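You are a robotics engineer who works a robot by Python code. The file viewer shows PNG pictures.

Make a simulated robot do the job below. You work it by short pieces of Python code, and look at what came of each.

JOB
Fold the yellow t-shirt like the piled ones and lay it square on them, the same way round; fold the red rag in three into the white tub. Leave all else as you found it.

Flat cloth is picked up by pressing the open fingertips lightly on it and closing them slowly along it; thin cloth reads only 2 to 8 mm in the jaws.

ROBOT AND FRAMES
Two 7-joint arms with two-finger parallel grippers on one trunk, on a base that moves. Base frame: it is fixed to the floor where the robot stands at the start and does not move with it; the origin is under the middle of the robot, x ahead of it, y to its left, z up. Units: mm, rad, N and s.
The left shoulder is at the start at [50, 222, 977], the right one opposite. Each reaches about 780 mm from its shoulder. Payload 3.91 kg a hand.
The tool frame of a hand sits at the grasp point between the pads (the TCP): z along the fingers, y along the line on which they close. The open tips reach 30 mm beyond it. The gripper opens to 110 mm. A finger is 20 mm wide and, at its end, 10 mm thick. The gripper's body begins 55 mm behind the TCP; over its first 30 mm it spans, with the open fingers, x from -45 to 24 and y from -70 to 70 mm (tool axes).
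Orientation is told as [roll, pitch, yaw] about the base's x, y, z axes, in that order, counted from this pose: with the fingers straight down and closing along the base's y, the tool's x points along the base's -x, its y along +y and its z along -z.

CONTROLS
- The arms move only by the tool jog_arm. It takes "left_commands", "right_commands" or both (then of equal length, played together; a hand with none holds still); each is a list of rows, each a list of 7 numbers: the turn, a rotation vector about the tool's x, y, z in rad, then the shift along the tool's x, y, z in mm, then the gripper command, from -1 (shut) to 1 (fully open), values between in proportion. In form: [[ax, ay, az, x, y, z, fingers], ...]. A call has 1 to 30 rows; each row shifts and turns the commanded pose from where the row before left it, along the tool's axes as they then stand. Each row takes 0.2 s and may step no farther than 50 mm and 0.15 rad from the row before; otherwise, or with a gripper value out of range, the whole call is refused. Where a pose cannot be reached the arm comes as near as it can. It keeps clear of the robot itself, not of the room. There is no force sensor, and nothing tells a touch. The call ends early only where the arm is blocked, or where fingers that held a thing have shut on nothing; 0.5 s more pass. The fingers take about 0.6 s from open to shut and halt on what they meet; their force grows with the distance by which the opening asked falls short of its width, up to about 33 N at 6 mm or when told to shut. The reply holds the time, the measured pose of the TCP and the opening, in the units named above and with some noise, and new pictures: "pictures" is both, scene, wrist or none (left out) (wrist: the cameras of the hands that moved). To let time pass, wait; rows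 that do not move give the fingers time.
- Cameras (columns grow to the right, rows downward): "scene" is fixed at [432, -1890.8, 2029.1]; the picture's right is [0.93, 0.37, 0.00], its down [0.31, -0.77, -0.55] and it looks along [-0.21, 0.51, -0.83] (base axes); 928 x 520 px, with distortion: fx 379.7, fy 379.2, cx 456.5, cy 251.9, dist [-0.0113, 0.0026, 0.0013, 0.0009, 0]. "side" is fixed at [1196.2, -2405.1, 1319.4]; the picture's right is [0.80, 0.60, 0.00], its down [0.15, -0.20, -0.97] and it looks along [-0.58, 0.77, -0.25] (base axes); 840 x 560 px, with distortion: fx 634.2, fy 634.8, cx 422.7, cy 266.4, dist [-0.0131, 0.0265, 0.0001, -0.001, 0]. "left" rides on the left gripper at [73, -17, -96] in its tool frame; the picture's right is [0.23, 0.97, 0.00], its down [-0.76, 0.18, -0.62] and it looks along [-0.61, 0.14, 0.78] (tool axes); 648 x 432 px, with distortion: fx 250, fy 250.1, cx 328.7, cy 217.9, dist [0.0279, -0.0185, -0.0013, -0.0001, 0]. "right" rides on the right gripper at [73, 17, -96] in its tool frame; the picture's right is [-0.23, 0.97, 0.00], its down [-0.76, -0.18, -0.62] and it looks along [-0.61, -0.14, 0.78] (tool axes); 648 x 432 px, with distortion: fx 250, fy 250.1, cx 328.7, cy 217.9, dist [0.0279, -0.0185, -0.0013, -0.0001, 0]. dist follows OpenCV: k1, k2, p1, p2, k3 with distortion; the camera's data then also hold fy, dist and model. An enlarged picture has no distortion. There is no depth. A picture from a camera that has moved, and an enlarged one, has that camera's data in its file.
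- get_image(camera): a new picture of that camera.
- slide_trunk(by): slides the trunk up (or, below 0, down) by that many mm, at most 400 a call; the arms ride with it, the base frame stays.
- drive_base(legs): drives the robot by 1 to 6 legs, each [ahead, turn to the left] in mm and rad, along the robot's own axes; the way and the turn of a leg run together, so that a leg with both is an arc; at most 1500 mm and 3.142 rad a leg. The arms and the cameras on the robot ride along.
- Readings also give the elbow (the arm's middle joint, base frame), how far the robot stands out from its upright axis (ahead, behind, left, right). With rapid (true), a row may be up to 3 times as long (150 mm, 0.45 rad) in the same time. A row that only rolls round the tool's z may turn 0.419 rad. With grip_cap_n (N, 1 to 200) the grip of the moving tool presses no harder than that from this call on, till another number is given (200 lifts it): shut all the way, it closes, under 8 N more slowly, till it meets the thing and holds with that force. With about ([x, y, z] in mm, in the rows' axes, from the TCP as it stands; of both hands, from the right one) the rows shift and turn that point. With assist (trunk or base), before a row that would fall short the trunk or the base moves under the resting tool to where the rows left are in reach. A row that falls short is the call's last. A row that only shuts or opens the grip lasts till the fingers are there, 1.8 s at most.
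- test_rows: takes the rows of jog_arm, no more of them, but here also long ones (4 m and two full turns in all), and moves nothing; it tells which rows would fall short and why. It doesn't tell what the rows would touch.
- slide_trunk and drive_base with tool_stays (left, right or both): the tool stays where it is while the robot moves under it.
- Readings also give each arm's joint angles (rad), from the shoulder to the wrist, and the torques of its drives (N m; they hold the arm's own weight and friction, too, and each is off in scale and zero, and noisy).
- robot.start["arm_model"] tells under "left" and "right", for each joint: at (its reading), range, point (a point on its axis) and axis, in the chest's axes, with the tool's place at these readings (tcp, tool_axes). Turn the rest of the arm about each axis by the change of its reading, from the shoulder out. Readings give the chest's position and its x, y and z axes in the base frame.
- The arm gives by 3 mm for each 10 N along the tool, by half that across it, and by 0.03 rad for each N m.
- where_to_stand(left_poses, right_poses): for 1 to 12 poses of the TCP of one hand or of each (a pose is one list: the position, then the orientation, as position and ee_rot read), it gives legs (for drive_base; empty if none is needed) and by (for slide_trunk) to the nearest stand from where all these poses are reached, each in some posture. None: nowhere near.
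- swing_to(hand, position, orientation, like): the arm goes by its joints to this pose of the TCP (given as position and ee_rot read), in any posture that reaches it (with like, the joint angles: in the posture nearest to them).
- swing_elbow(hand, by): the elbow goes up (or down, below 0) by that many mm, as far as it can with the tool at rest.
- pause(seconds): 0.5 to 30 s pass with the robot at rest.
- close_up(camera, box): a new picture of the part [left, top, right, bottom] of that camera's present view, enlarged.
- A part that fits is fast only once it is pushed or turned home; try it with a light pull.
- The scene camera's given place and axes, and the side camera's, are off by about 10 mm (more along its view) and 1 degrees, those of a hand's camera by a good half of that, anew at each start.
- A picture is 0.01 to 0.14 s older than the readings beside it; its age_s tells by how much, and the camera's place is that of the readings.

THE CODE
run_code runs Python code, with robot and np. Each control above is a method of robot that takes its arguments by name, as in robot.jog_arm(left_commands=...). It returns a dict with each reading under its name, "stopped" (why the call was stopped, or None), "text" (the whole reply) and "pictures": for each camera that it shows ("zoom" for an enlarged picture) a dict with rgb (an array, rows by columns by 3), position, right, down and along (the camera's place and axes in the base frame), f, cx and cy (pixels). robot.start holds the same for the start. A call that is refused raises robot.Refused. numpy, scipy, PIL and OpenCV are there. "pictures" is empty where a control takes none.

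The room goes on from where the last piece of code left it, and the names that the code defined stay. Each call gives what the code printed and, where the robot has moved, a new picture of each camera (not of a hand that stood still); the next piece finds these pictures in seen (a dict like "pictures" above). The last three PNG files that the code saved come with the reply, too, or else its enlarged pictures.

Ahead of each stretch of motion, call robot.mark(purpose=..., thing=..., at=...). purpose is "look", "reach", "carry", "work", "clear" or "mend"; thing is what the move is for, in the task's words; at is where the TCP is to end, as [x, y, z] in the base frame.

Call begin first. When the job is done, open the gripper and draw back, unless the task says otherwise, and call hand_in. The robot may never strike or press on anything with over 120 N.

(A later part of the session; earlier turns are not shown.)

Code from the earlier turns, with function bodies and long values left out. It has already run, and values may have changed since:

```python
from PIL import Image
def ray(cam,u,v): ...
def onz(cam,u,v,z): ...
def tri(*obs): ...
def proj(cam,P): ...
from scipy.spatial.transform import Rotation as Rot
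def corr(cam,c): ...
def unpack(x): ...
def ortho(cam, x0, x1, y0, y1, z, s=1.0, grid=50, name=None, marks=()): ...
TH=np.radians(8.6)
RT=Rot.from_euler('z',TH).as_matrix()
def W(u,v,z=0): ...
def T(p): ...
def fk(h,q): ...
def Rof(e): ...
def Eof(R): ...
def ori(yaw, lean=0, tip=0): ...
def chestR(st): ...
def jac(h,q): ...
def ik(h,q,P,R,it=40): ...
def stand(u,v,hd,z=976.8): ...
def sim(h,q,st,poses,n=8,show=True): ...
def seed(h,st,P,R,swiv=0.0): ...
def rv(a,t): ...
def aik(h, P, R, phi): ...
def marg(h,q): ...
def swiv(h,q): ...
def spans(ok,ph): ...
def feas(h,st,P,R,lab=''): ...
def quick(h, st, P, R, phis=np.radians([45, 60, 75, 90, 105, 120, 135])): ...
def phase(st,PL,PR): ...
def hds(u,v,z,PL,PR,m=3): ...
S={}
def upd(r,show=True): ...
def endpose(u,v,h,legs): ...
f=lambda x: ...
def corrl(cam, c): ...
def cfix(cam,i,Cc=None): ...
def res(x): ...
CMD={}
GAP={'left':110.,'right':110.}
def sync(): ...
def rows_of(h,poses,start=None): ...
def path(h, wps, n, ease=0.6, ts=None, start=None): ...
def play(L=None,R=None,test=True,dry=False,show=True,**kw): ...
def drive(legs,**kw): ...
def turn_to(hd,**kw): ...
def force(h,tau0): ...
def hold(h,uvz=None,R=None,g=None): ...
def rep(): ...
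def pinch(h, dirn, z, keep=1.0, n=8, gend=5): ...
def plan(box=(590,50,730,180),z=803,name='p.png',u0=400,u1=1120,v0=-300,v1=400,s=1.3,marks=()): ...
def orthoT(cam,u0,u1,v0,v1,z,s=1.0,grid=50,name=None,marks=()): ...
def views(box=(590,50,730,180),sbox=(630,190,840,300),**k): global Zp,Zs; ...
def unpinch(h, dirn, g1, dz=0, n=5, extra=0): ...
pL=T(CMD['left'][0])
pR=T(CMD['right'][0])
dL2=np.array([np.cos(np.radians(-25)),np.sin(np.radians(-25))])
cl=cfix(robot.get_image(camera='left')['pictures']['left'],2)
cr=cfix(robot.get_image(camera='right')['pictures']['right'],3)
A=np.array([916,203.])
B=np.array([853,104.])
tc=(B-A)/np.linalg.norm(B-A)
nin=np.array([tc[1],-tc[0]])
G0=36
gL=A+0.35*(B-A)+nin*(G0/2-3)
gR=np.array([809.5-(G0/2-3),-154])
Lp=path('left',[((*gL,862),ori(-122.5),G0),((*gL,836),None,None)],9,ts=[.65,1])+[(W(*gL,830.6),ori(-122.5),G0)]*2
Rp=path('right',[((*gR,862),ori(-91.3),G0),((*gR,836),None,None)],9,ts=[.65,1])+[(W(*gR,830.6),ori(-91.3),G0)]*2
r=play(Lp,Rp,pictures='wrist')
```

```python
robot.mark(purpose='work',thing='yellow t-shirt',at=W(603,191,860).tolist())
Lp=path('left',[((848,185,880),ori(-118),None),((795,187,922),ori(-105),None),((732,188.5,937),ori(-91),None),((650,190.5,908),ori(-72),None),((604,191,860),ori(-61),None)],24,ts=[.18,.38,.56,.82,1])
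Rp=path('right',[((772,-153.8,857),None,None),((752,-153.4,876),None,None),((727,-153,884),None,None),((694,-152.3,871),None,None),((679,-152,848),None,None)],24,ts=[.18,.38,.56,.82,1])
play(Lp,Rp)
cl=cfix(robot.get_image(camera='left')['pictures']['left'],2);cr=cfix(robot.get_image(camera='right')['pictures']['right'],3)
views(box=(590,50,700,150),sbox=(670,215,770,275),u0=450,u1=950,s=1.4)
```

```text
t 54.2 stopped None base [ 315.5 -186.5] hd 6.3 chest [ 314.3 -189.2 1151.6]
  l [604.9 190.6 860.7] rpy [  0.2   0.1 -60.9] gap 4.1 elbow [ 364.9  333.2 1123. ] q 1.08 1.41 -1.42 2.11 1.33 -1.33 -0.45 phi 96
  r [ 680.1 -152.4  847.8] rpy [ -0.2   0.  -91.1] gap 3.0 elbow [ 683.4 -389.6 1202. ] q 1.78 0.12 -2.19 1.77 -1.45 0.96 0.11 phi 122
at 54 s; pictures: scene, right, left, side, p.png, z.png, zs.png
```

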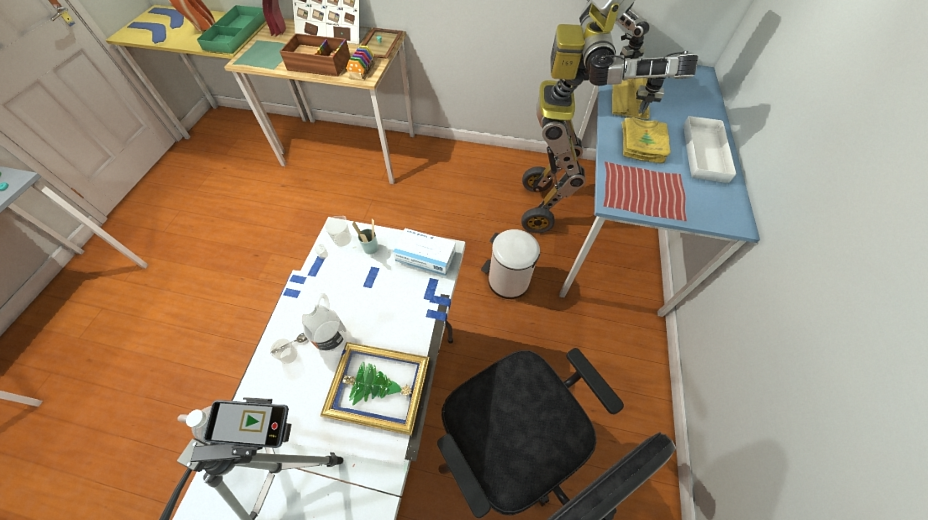

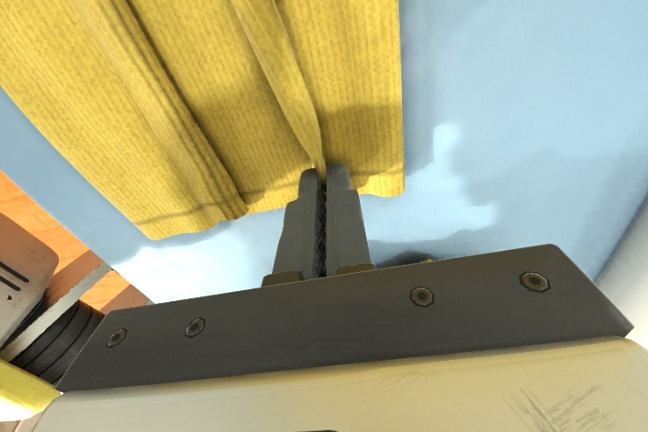

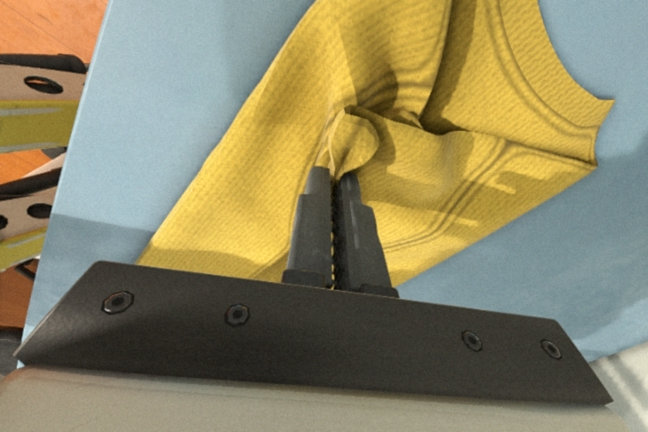

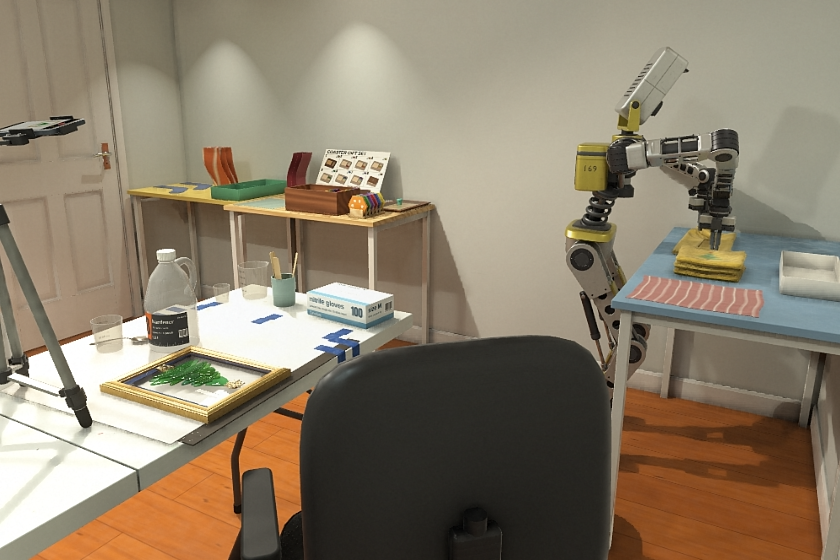

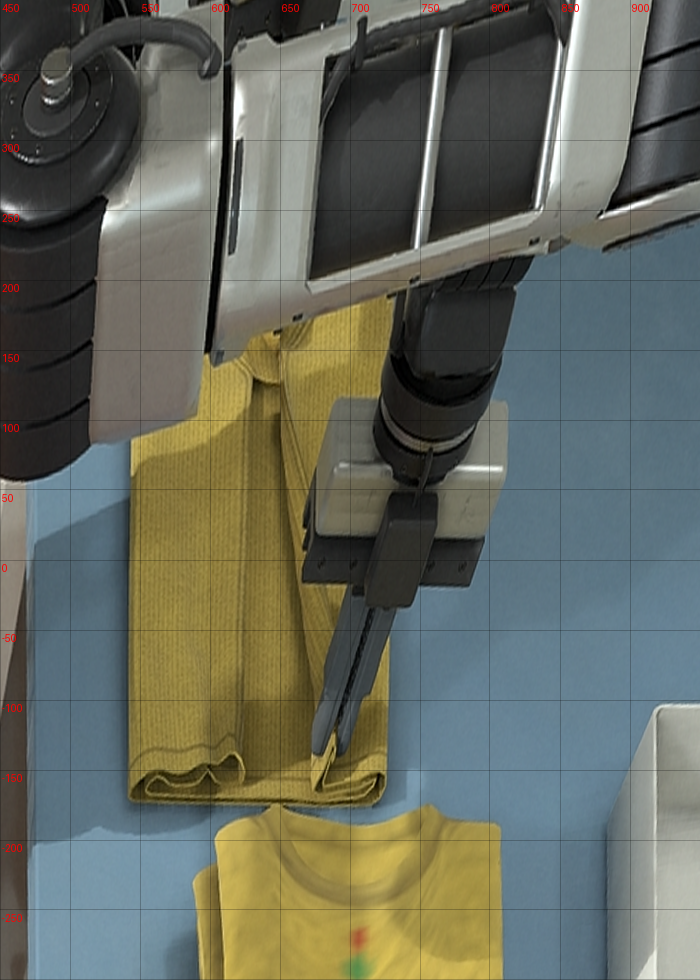

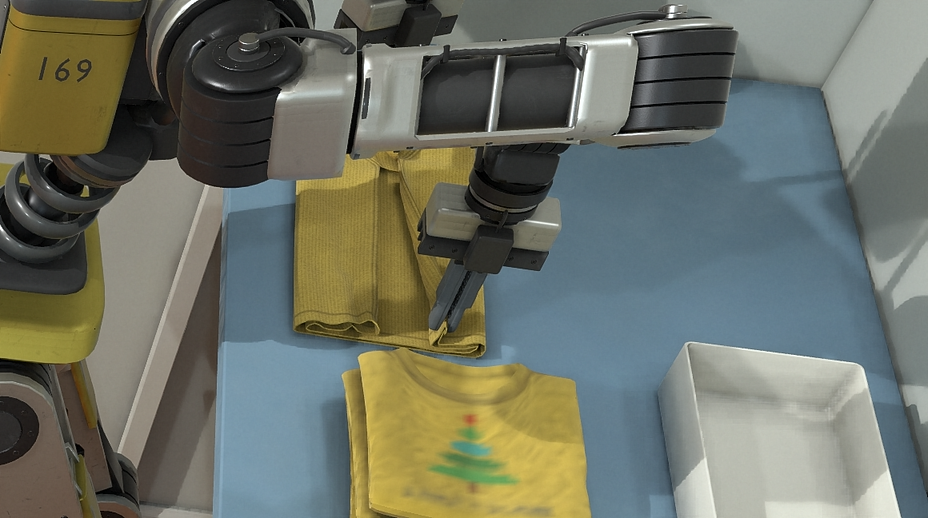

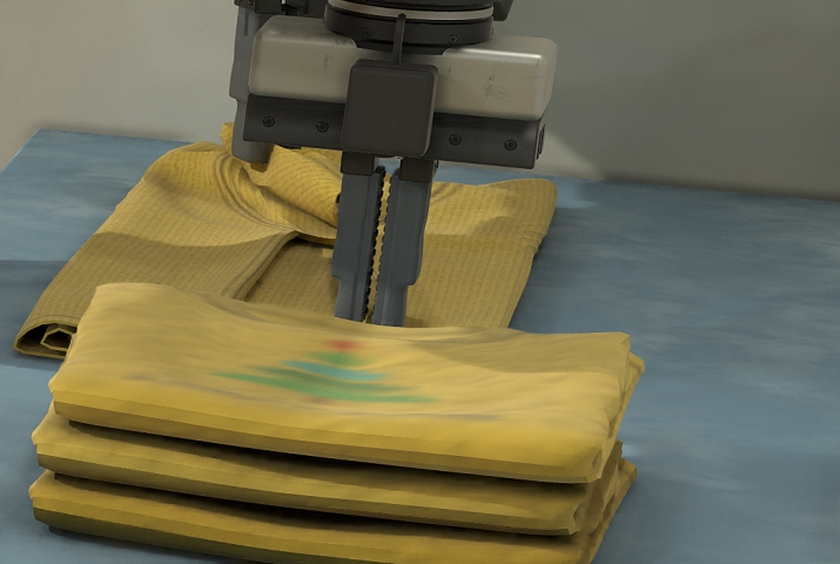

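```python
robot.mark(purpose='clear',thing='yellow t-shirt',at=W(570,130,935).tolist())
dL=np.array([np.cos(np.radians(209)),np.sin(np.radians(209))]);dR=np.array([-1,0.02])
pL=T(CMD['left'][0]);pR=T(CMD['right'][0]);GAP['left']=GAP['right']=4
# fold-side finger sits at TCP - gap/2 along d
Lp=path('left',[((*(pL[:2]+dL*26),852),None,50),((*(pL[:2]+dL*50),850),None,26),((*(pL[:2]+dL*54),870),None,26),((*(pL[:2]+dL*50+[15,-25]),935),None,40)],19,ts=[.27,.6,.74,1],ease=0.2)
Rp=path('right',[((*(pR[:2]+dR*26),844),None,52),((*(pR[:2]+dR*44),845),None,36),((*(pR[:2]+dR*50),865),None,36),((*(pR[:2]+dR*35),935),None,40)],19,ts=[.27,.6,.74,1],ease=0.2)
play(Lp,Rp)
cl=cfix(robot.get_image(camera='left')['pictures']['left'],2);cr=cfix(robot.get_image(camera='right')['pictures']['right'],3)
orthoT(cl,450,850,0,400,812,2.0,name='pl.png');orthoT(cr,450,850,-300,50,808,2.0,name='pr.png')
Image.fromarray(robot.close_up(camera='side',box=[665,215,765,275])['pictures']['zoom']['rgb']).save('zs.png')
```

```text
t 58.6 stopped None base [ 315.5 -186.5] hd 6.3 chest [ 314.3 -189.1 1152.1]
  l [576.2 141.2 935.9] rpy [  0.2   0.2 -61. ] gap 40.3 elbow [ 362.1  334.6 1135. ] q 1.18 1.43 -1.27 2.36 1.47 -1.55 -0.26 phi 89
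  r [ 644.3 -151.9  935. ] rpy [  0.    0.2 -91.2] gap 41.1 elbow [ 668.6 -407.6 1258. ] q 1.97 0.18 -2.04 1.96 -1.33 1.07 0.19 phi 121
at 59 s; pictures: scene, right, left, side, pl.png, pr.png, zs.png
```

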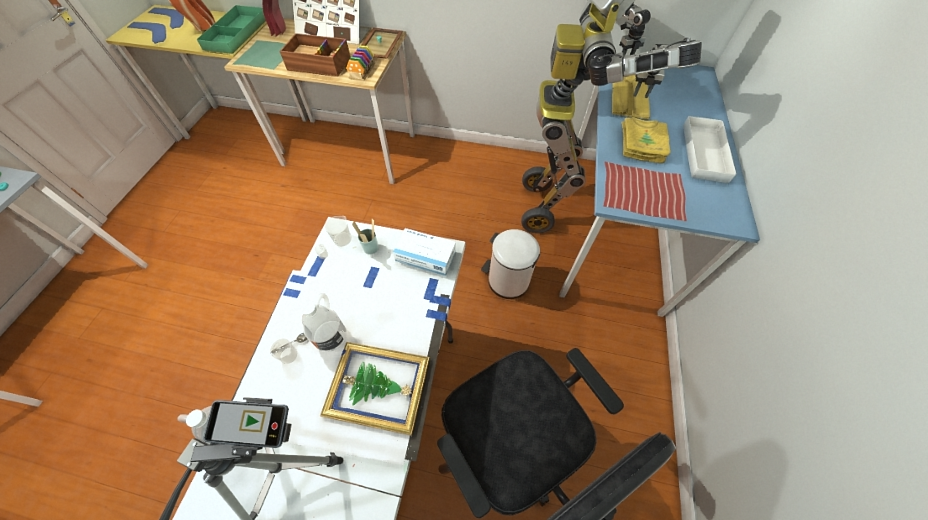

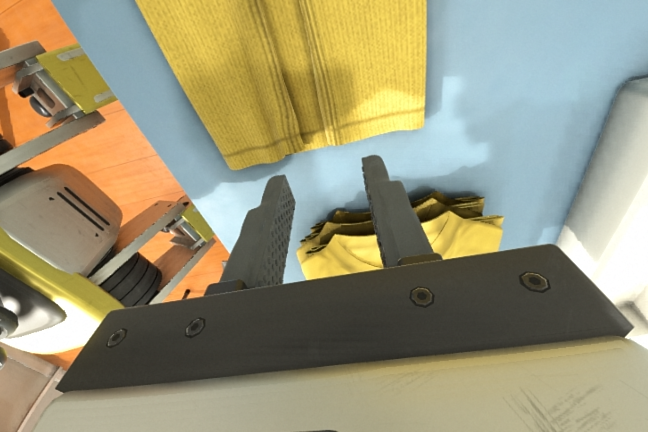

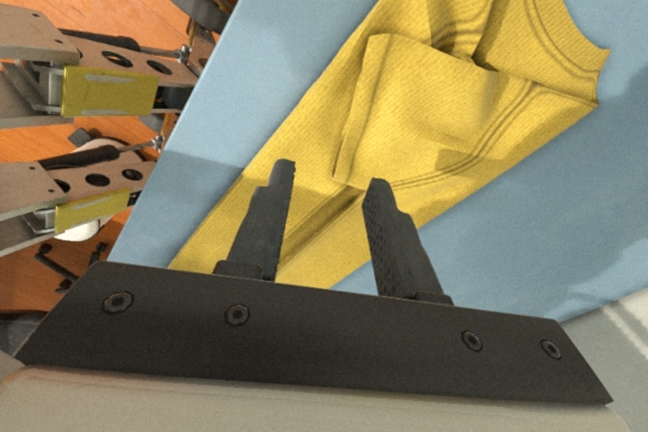

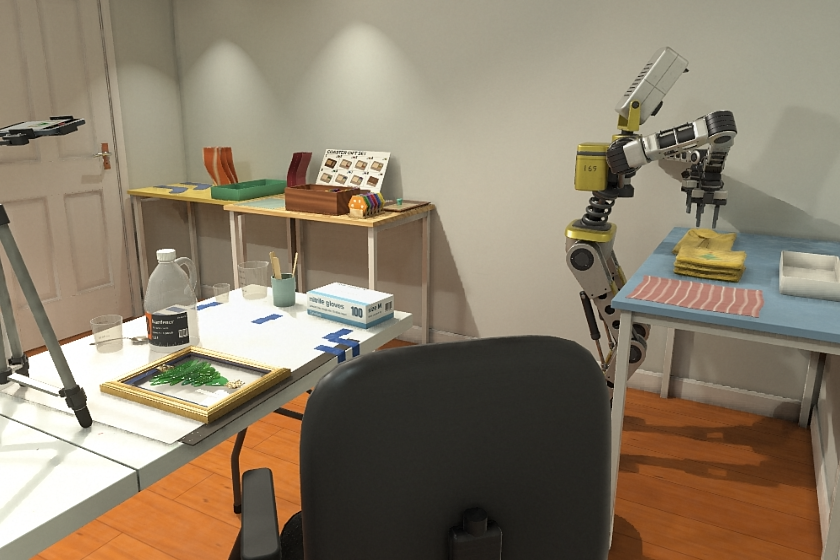

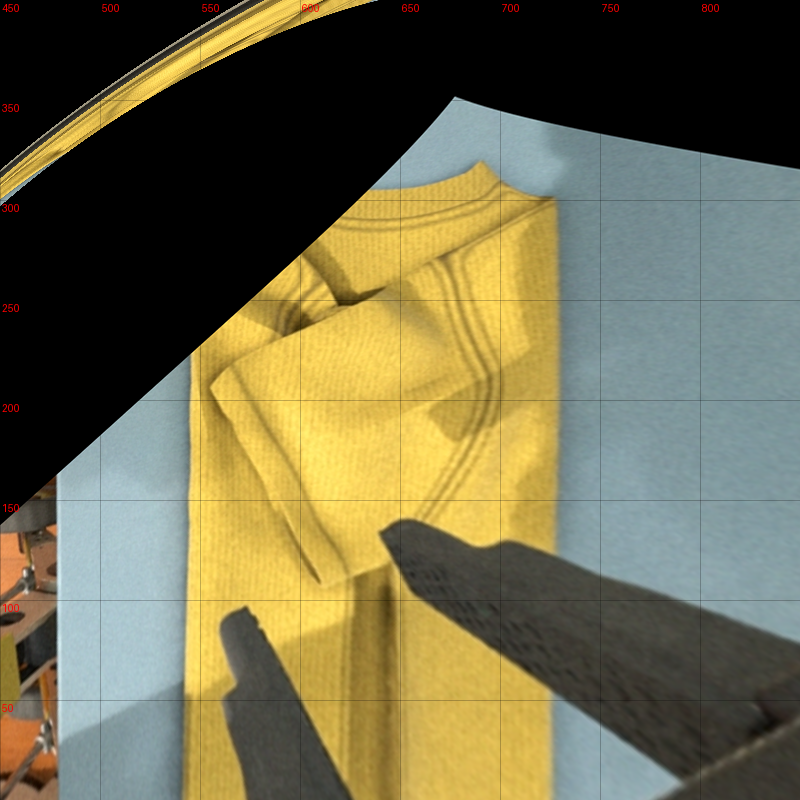

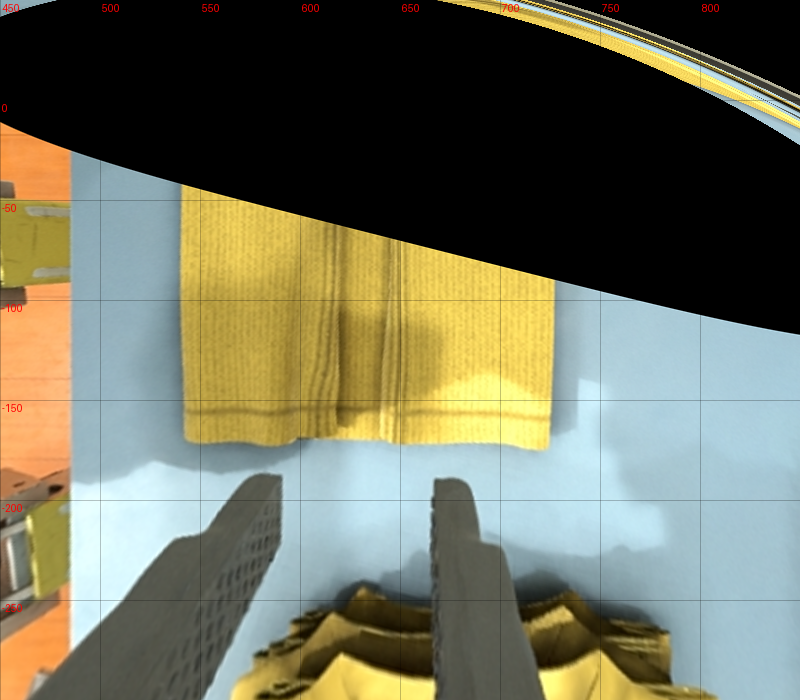

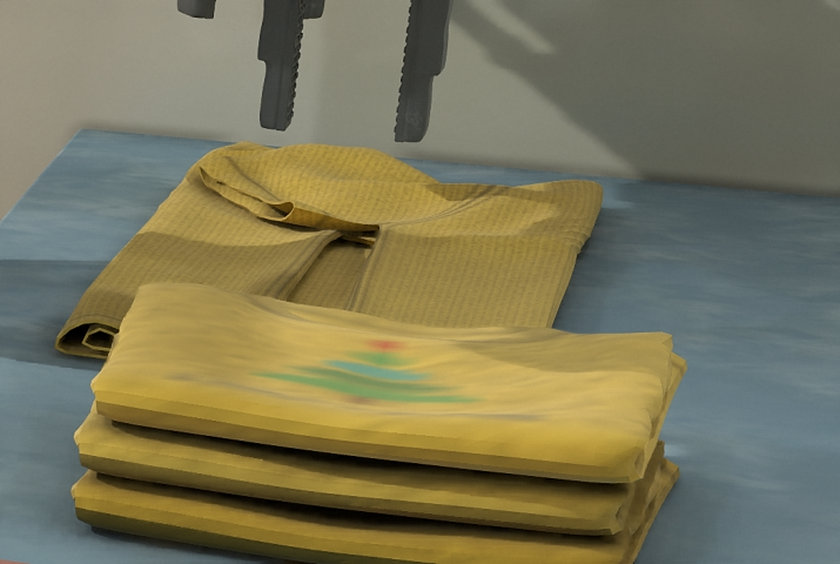

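```python
Zs=cfix(robot.close_up(camera='side',box=[665,215,765,275])['pictures']['zoom'],1)
def onv(cam,u,v,vv):
    o,d=ray(cam,u,v);o=T(o);d=T(d);return o+d*(vv-o[1])/d[1]
for p,vv in(((330,145),240),((240,143),290),((240,143),250),((600,182),303),((200,170),208),((290,203),110),((85,335),-171),((100,318),-171)):print(p,onv(Zs,*p,vv))
print(tri((Zs,200,170),(cl,369,38))[0]@RT,tri((Zs,600,182),(cl,598,104))[0]@RT)
Image.fromarray(robot.close_up(camera='left',box=[320,0,620,200])['pictures']['zoom']['rgb']).save('zl.png')
Image.fromarray(robot.close_up(camera='side',box=[675,222,735,256])['pictures']['zoom']['rgb']).save('zs.png')
Image.fromarray(robot.close_up(camera='scene',box=[600,70,670,125])['pictures']['zoom']['rgb']).save('z.png')
```

```text
(330, 145) [608.9 240.  830. ]
(240, 143) [563.6 290.  818.1]
(240, 143) [567.3 250.  825.2]
(600, 182) [727.  303.  812.8]
(200, 170) [554.5 208.  817.5]
(290, 203) [604.7 110.  823.8]
(85, 335) [ 553.1 -171.   810.6]
(100, 318) [ 558.4 -171.   818.7]
[554.7 205.4 818. ] [726.7 301.3 812.7]
at 59 s; pictures: zl.png, zs.png, z.png
```

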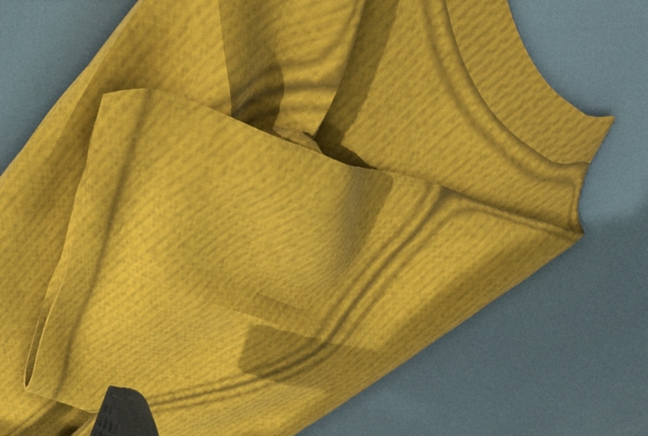

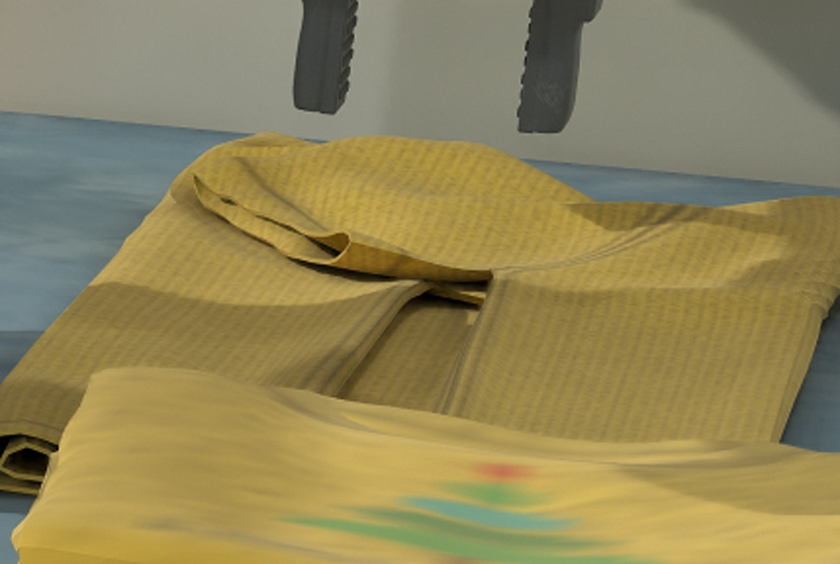

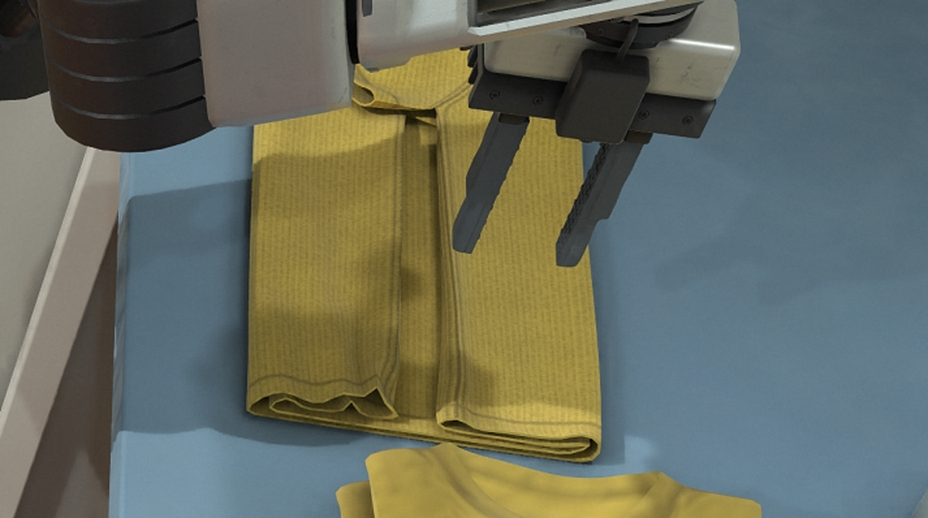

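```python
def qnow(h):return np.array(S[h+'_joint angles'])
for lL,lR in((0,0),(-8,0),(-12,0),(-8,8),(-15,5)):
    Lp=path('left',[((562,-60,930),ori(-20,lL),40),((562,-155,870),ori(0,lL),40),((562,-155,833),None,None),((562,-243,977),None,None),((562,-60,1000),None,None)],30)
    Rp=path('right',[((706,-154,920),ori(-30,lR),40),((706,-155,870),ori(0,lR),40),((706,-155,833),None,None),((706,-243,977),None,None),((706,-60,1000),None,None)],30,ts=None)
    ts=[.25,.42,.5,.75,1]
    Lp=path('left',[((562,-30,930),ori(-25,lL),40),((562,-155,870),ori(0,lL),40),((562,-155,833),None,None),((562,-243,977),None,None),((562,-60,1000),None,None)],30,ts=ts,ease=0)
    Rp=path('right',[((706,-154,920),ori(-35,lR),40),((706,-155,870),ori(0,lR),40),((706,-155,833),None,None),((706,-243,977),None,None),((706,-60,1000),None,None)],30,ts=ts,ease=0)
    print(lL,lR);play(Lp,Rp,dry=True)
def simseq(seq,n=8,q=None):
    q=q or {h:qnow(h) for h in('left','right')};prev=None;zc=S['chest position'][2];cu=T(S['chest position']);hd=np.degrees(S['robot x, y, heading'][2]-TH)
    cur=(cu[0],cu[1],hd,zc);pose={h:CMD[h] for h in q}
    for stn,PL,RL,PR,RR in seq:
        stn=cur if stn is None else (stn if hasattr(stn,'__len__') else (cur[0],cur[1],stn,cur[3]))
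        for h,P,R in(('left',PL,RL),('right',PR,RR)):
            p,r=pose[h];P=p if P is None else W(*P);R=r if R is None else R;rvv=Rot.from_matrix(R@r.T).as_rotvec();me=0;mv=-1e9;mm=(9,0)
            for s in np.linspace(0,1,n+1)[1:]:
                c,Rc=stand(*(np.array(cur)*(1-s)+np.array(stn)*s))
                q[h],e,pp=ik(h,q[h],Rc.T@(p+(P-p)*s-c),Rc.T@Rot.from_rotvec(rvv*s).as_matrix()@r);me=max(me,e);mv=max(mv,T(Rc@pp[3]+c)[1]);mm=min(mm,marg(h,q[h]))
            pose[h]=(P,R);print('hd %.0f'%stn[2],h[0],T(P),'err %.0f'%me,'margin %.2f j%d'%mm,'q',' '.join('%.2f'%a for a in q[h]),'elbow',T(Rc@pp[3]+c).round(),'maxv %.0f phi %.0f'%(mv,np.degrees(swiv(h,q[h]))))
        cur=stn
lL,lR=-10,3
oL=lambda y:ori(y,lL);oR=lambda y:ori(y,lR)
def pair(cu,cv,z,ang,s=72):
    d=np.array([np.cos(np.radians(ang)),np.sin(np.radians(ang))]);return(cu-s*d[0],cv-s*d[1],z),oL(ang),(cu+s*d[0],cv+s*d[1],z),oR(ang)
simseq([(None,*pair(634,-155,833,0)),(None,*pair(634,-243,977,0)),(None,*pair(634,-90,1000,0)),(36,*pair(634,-90,1000,0)),(None,*pair(634,107,855,0)),(None,*pair(634,-40,1100,0)),
(None,*pair(634,-20,1140,-30)),(-35,*pair(670,-440,1150,-101)),(None,*pair(680,-480,1150,-180)),(None,*pair(680,-280,900,-180))])
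```

```text
0 0
TEST: every row is in reach
-8 0
TEST: left hand would fall short: row 5, 6, 7, 8, 9, 10, 11, 19 (row 5: joint 4 at its end (1 is at the shoulder); short by 19.0 mm and 0.07 rad; another posture of the arm reaches the last pose; with assist the robot looks for a place from which the rows are in reach)
-12 0
TEST: left hand would fall short: row 4, 5, 6, 7, 8, 9, 10, 11, 12, 17, 18, 19, 20, 21, 22 (row 4: joint 4 at its end (1 is at the shoulder); short by 10.0 mm and 0.035 rad; the last pose is in reach with the trunk moved by -50.0 mm; with assist the robot looks for a place from which the rows are in reach)
-8 8
TEST: left hand would fall short: row 5, 6, 7, 8, 9, 10, 11, 19 (row 5: joint 4 at its end (1 is at the shoulder); short by 19.0 mm and 0.07 rad; another posture of the arm reaches the last pose; with assist the robot looks for a place from which the rows are in reach)
-15 5
TEST: left hand would fall short: row 4, 5, 6, 7, 8, 9, 10, 11, 12, 17, 18, 19, 20, 21, 22 (row 4: joint 4 at its end (1 is at the shoulder); short by 18.0 mm and 0.07 rad; the last pose is in reach with the trunk moved by -100.0 mm; with assist the robot looks for a place from which the rows are in reach)
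hd 6 l [ 562. -155.  833.] err 0 margin 0.03 j4 q 0.86 0.29 -1.54 2.20 0.73 -1.83 1.66 elbow [552. 127. 964.] maxv 330 phi 58
hd 6 r [ 706. -155.  833.] err 0 margin 0.48 j3 q 1.64 0.17 -2.09 1.63 -1.46 1.06 -1.64 elbow [ 686. -406. 1163.] maxv -406 phi 114
hd 6 l [ 562. -243.  977.] err 0 margin 0.02 j6 q 1.28 -0.12 -1.37 2.05 1.24 -1.97 1.94 elbow [ 626.   13. 1073.] maxv 112 phi 69
hd 6 r [ 706. -243.  977.] err 0 margin 0.49 j3 q 1.96 0.53 -1.98 1.93 -1.26 1.28 -1.76 elbow [ 650. -512. 1247.] maxv -420 phi 112
hd 6 l [ 562.  -90. 1000.] err 0 margin 0.02 j6 q 1.30 0.42 -1.19 2.47 1.44 -1.98 1.83 elbow [ 597.  171. 1084.] maxv 171 phi 71
hd 6 r [ 706.  -90. 1000.] err 0 margin 0.45 j2 q 1.92 0.05 -1.86 1.50 -1.14 1.35 -1.69 elbow [ 668. -369. 1248.] maxv -369 phi 115
hd 36 l [ 562.  -90. 1000.] err 0 margin 0.03 j6 q 1.36 0.01 -1.31 2.10 1.34 -1.87 1.37 elbow [ 471.  178. 1096.] maxv 182 phi 72
hd 36 r [ 706.  -90. 1000.] err 0 margin 0.48 j4 q 2.09 0.73 -2.05 2.03 -1.22 1.29 -1.35 elbow [ 762. -366. 1260.] maxv -366 phi 112
hd 36 l [562. 107. 855.] err 0 margin 0.17 j6 q 1.12 0.67 -1.47 2.06 1.06 -1.45 0.75 elbow [ 304.  288. 1048.] maxv 288 phi 78
hd 36 r [706. 107. 855.] err 0 margin 0.44 j2 q 1.61 0.04 -2.05 1.15 -1.26 1.16 -1.49 elbow [ 723. -160. 1155.] maxv -160 phi 115
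hd 36 l [ 562.  -40. 1100.] err 0 margin 0.08 j6 q 1.60 0.13 -1.10 2.05 1.65 -1.93 1.28 elbow [ 451.  212. 1170.] maxv 286 phi 76
hd 36 r [ 706.  -40. 1100.] err 0 margin 0.50 j6 q 2.17 0.57 -1.88 1.77 -1.02 1.51 -1.41 elbow [ 747. -327. 1296.] maxv -180 phi 111
hd 36 l [ 571.6   16.  1140. ] err 0 margin 0.03 j6 q 1.60 0.27 -0.96 1.94 1.74 -1.98 0.55 elbow [ 422.  243. 1171.] maxv 243 phi 69
hd 36 r [ 696.4  -56.  1140. ] err 0 margin 0.48 j6 q 2.32 0.59 -1.92 1.79 -0.92 1.52 -0.91 elbow [ 730. -349. 1323.] maxv -330 phi 114
hd -35 l [ 683.7 -369.3 1150. ] err 0 margin 0.03 j6 q 1.62 0.41 -0.99 1.73 1.69 -1.98 0.21 elbow [ 770. -110. 1177.] maxv 221 phi 68
hd -35 r [ 656.3 -510.7 1150. ] err 0 margin 0.43 j6 q 2.21 0.32 -1.91 1.35 -0.92 1.58 -1.05 elbow [ 377. -597. 1318.] maxv -408 phi 117
hd -35 l [ 752. -480. 1150.] err 0 margin 0.02 j6 q 1.82 -0.04 -1.27 0.64 1.68 -1.99 -1.75 elbow [ 699. -225. 1232.] maxv -121 phi 79
hd -35 r [ 608. -480. 1150.] err 0 margin 0.42 j3 q 2.50 0.34 -2.14 1.67 -0.74 1.35 0.38 elbow [ 327. -573. 1374.] maxv -573 phi 133
hd -35 l [ 752. -280.  900.] err 0 margin 0.06 j6 q 1.24 0.80 -1.36 1.81 1.52 -1.59 -1.55 elbow [ 770.    8. 1084.] maxv 8 phi 81
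hd -35 r [ 608. -280.  900.] err 0 margin 0.03 j2 q 2.23 -0.37 -2.26 1.81 -0.95 0.64 1.04 elbow [ 480. -428. 1308.] maxv -428 phi 151
at 59 s; pictures: scene, side
```

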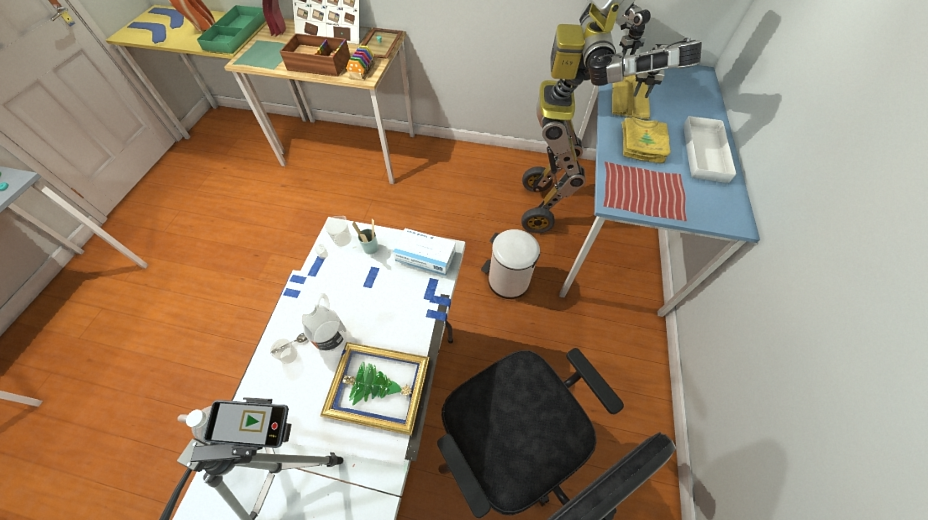

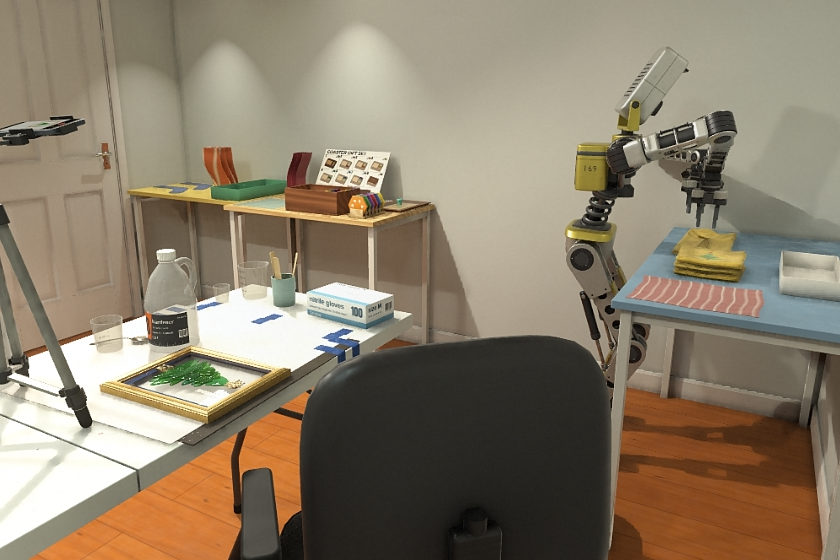

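```python
robot.mark(purpose='reach',thing='yellow t-shirt',at=W(562,-155,833).tolist())
def tcp_for(tip_uv,ztip,R):
    # TCP (table frame) that puts the middle between the tips at this place
    return tuple(np.array([*tip_uv,ztip])-30*T(R[:,2]))
RL=ori(0,0,-4);RR=ori(-1,8,-4);G0=40
tL=(561,-155);tR=(705,-157)
ts=[.42,.8,1]
Lp=path('left',[((590,0,915),ori(-30),G0),(tcp_for(tL,842,RL),RL,G0),(tcp_for(tL,811,RL),None,None)],20,ts=ts,ease=0.4)
Rp=path('right',[((705,-156,915),ori(-42,5),G0),(tcp_for(tR,842,RR),RR,G0),(tcp_for(tR,812,RR),None,None)],20,ts=ts,ease=0.4)
play(Lp,Rp)
t0={h:np.array(S[h+'_joint torques']) for h in('left','right')}
for z in(806,803.5):
    play([hold('left',tcp_for(tL,z,RL))],[hold('right',tcp_for(tR,z+1.4,RR))],show=False,test=False);rep()
robot.close_up(camera='scene',box=[600,85,670,130])
```

```text
t 63.0 stopped None base [ 315.5 -186.5] hd 6.3 chest [ 314.3 -189.2 1151.8]
  l [ 562.6 -156.7  841.4] rpy [ 3.9  0.2 -0.2] gap 40.3 elbow [ 595.2  117.3 1023. ] q 1.12 0.23 -1.65 2.09 1.12 -1.70 1.74 phi 73
  r [ 709.3 -159.7  841.6] rpy [ 3.8  8.  -1.1] gap 41.1 elbow [ 686.3 -430.5 1151. ] q 1.60 0.26 -2.01 1.61 -1.40 1.09 -1.73 phi 109
l cmd 835.9 z 836.1 F [-0.9 -0.6 -1.9] | r cmd 837.0 z 837.7 F [-0.1 -1.5  1.7]
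l cmd 833.4 z 834.4 F [-0.9  0.6  0.5] | r cmd 834.5 z 834.9 F [-0.6 -2.6  4.5]
at 64 s; pictures: scene, right, left, side, 111_zoom.png
```

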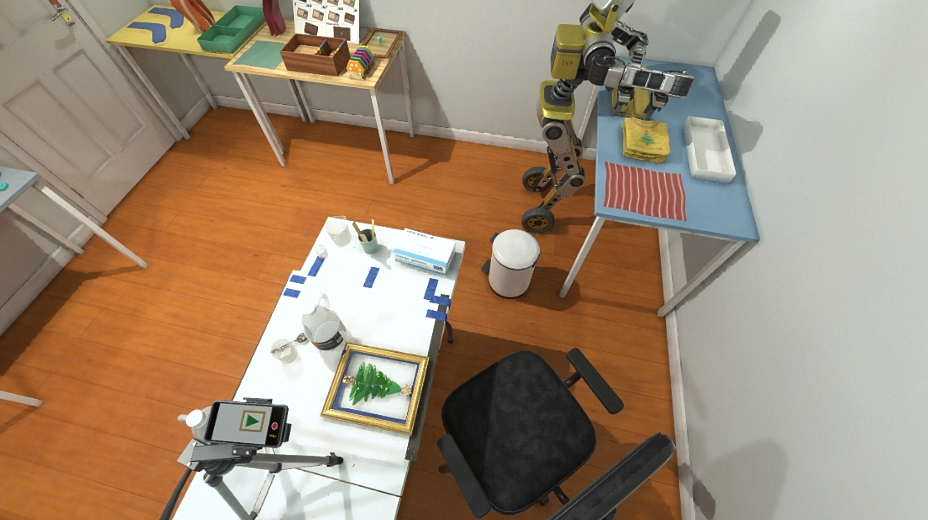

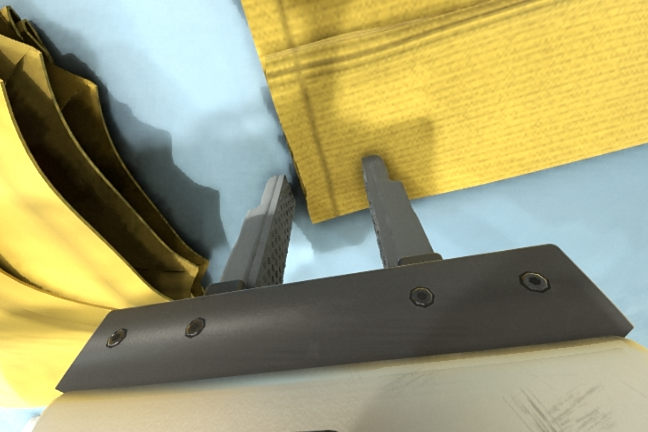

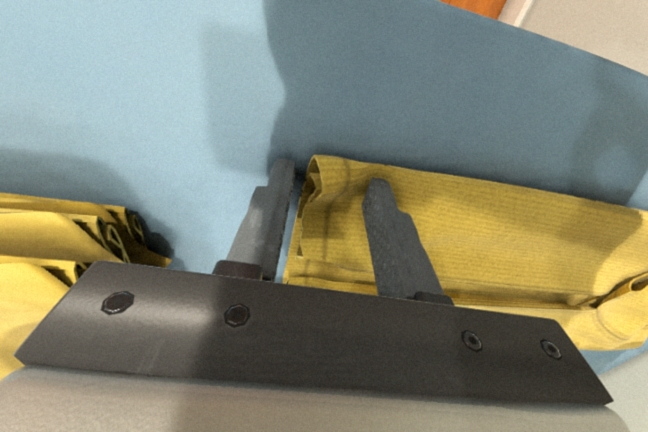

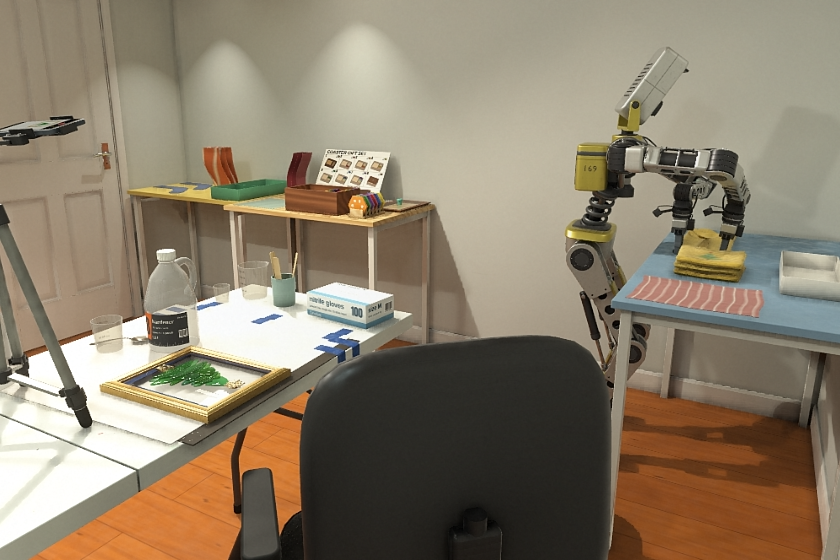

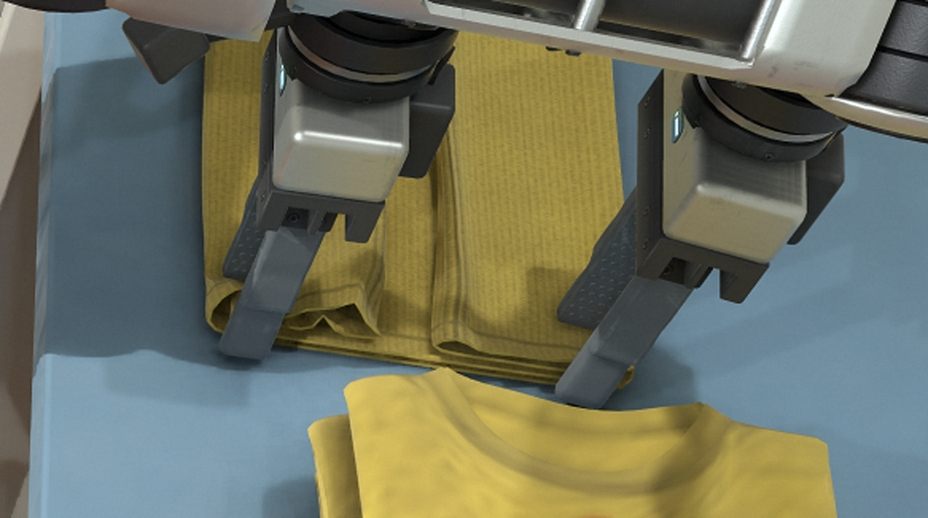

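```python
zl=CMD['left'][0][2]-2.5;zr=CMD['right'][0][2]-2.5
Lp=[hold('left',(*T(CMD['left'][0])[:2],zl))]+pinch('left',[0,1],zl,n=7)
Rp=[hold('right',(*T(CMD['right'][0])[:2],zr))]+pinch('right',[0.02,1],zr,n=7)
play(Lp,Rp);rep()
robot.close_up(camera='right',box=[220,90,440,260]);robot.close_up(camera='left',box=[220,90,440,260]);robot.close_up(camera='scene',box=[600,85,670,130])
```

```text
t 66.8 stopped None base [ 315.5 -186.5] hd 6.3 chest [ 313.9 -189.4 1151.8]
  l [ 562.3 -140.5  833.5] rpy [ 3.9 -0.1 -0.1] gap 4.1 elbow [ 588.7  134.5 1022. ] q 1.11 0.29 -1.67 2.12 1.09 -1.67 1.72 phi 74
  r [ 709.4 -142.1  834.2] rpy [ 4.3  7.8 -1.1] gap 3.3 elbow [ 687.7 -414.5 1143. ] q 1.57 0.21 -2.00 1.56 -1.41 1.08 -1.73 phi 108
l cmd 830.9 z 833.5 F [ 0.1 -1.5  4.1] | r cmd 832.0 z 834.2 F [-0.1 -1.8  8.2]
at 67 s; pictures: scene, right, left, side, 115_zoom.png, 116_zoom.png, 117_zoom.png
```

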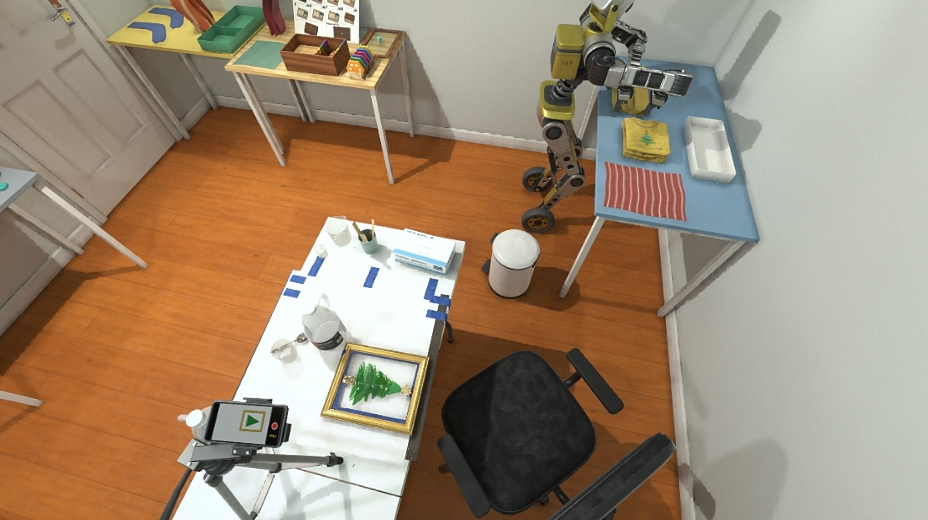

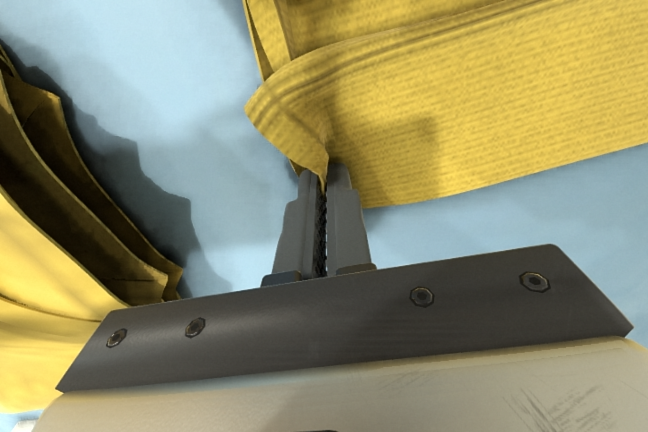

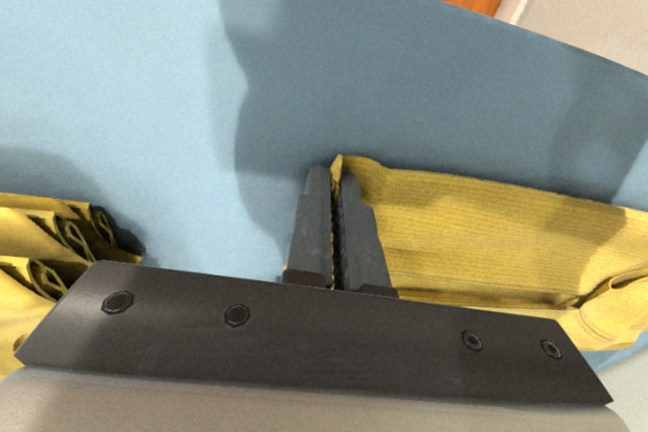

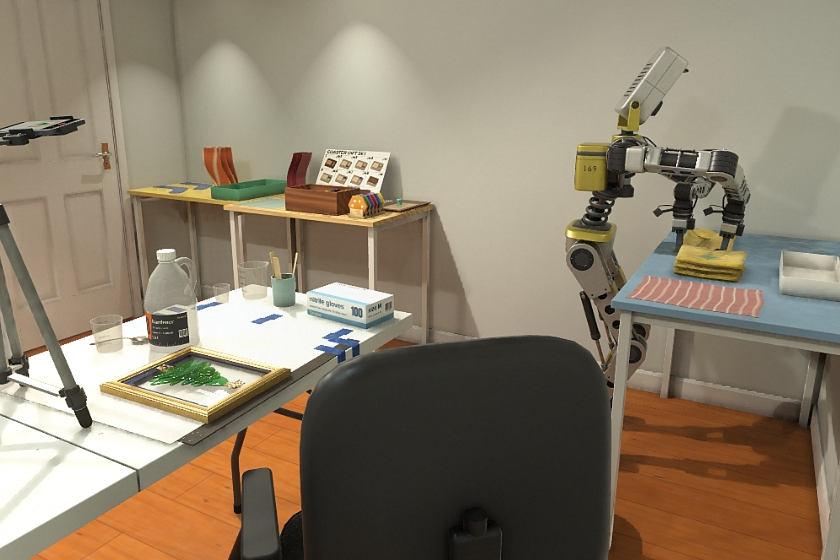

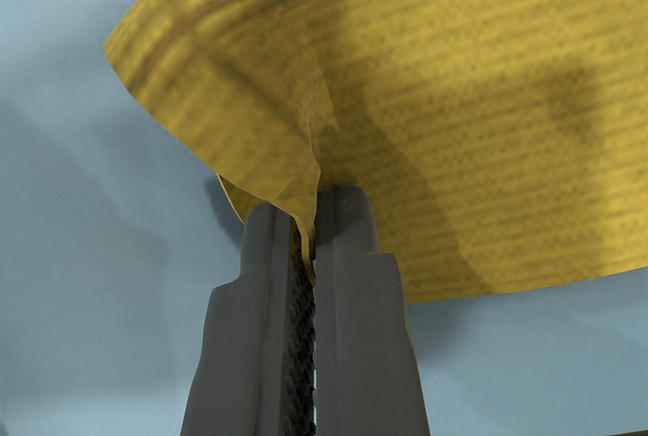

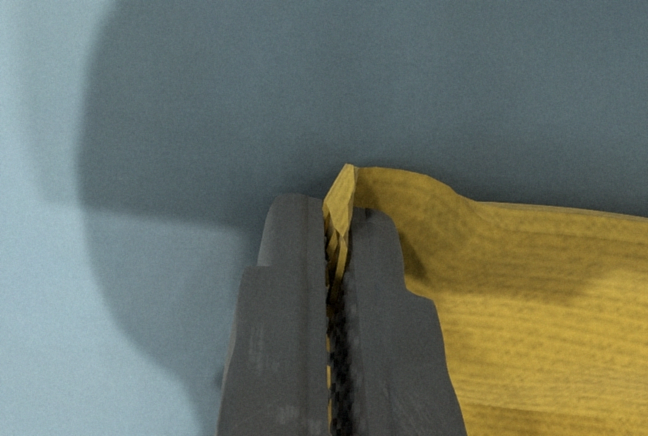

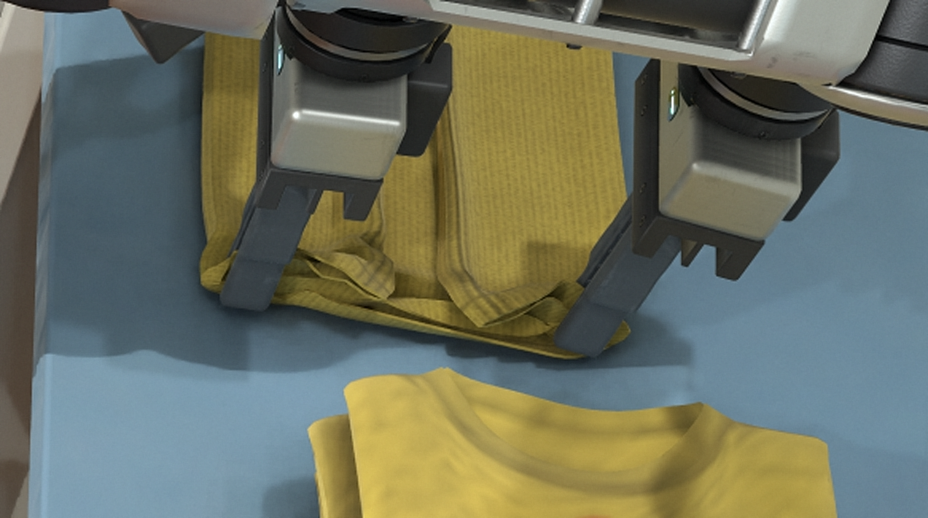

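```python
robot.mark(purpose='work',thing='yellow t-shirt',at=W(565,107,855).tolist())
pL=T(CMD['left'][0]);pR=T(CMD['right'][0]);print(pL,pR)
ts=[.2,.55,1]
Lp=path('left',[((pL[0],-146,870),None,None),((pL[0],-185,935),None,None),((pL[0]-1,-243,977),None,None)],18,ts=ts)
Rp=path('right',[((pR[0],-148,871),None,None),((pR[0],-187,936),None,None),((pR[0]-1,-245,978),None,None)],18,ts=ts)
play(Lp,Rp)
cl=cfix(robot.get_image(camera='left')['pictures']['left'],2);cr=cfix(robot.get_image(camera='right')['pictures']['right'],3)
orthoT(cl,450,850,-300,300,808,1.5,name='pl.png')
robot.close_up(camera='scene',box=[590,60,690,140])['pictures']['zoom']
Image.fromarray(robot.close_up(camera='scene',box=[590,60,690,140])['pictures']['zoom']['rgb']).save('z.png')
Image.fromarray(robot.close_up(camera='side',box=[640,180,790,280])['pictures']['zoom']['rgb']).save('zs.png')
```

```text
[ 561.  -139.6  830.9] [ 709.5 -141.7  832. ]
t 70.9 stopped None base [ 315.5 -186.5] hd 6.3 chest [ 314.4 -189.1 1151.7]
  l [ 561.3 -242.7  977.5] rpy [ 4.  0. -0.] gap 4.1 elbow [ 636.5   22.1 1139. ] q 1.52 -0.10 -1.49 1.92 1.58 -1.74 1.91 phi 85
  r [ 708.9 -245.1  977.4] rpy [ 3.7  8.1 -1.2] gap 3.3 elbow [ 651.3 -528.3 1223. ] q 1.88 0.60 -1.90 1.89 -1.22 1.32 -1.81 phi 107
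at 71 s; pictures: scene, right, left, side, pl.png, z.png, zs.png
```

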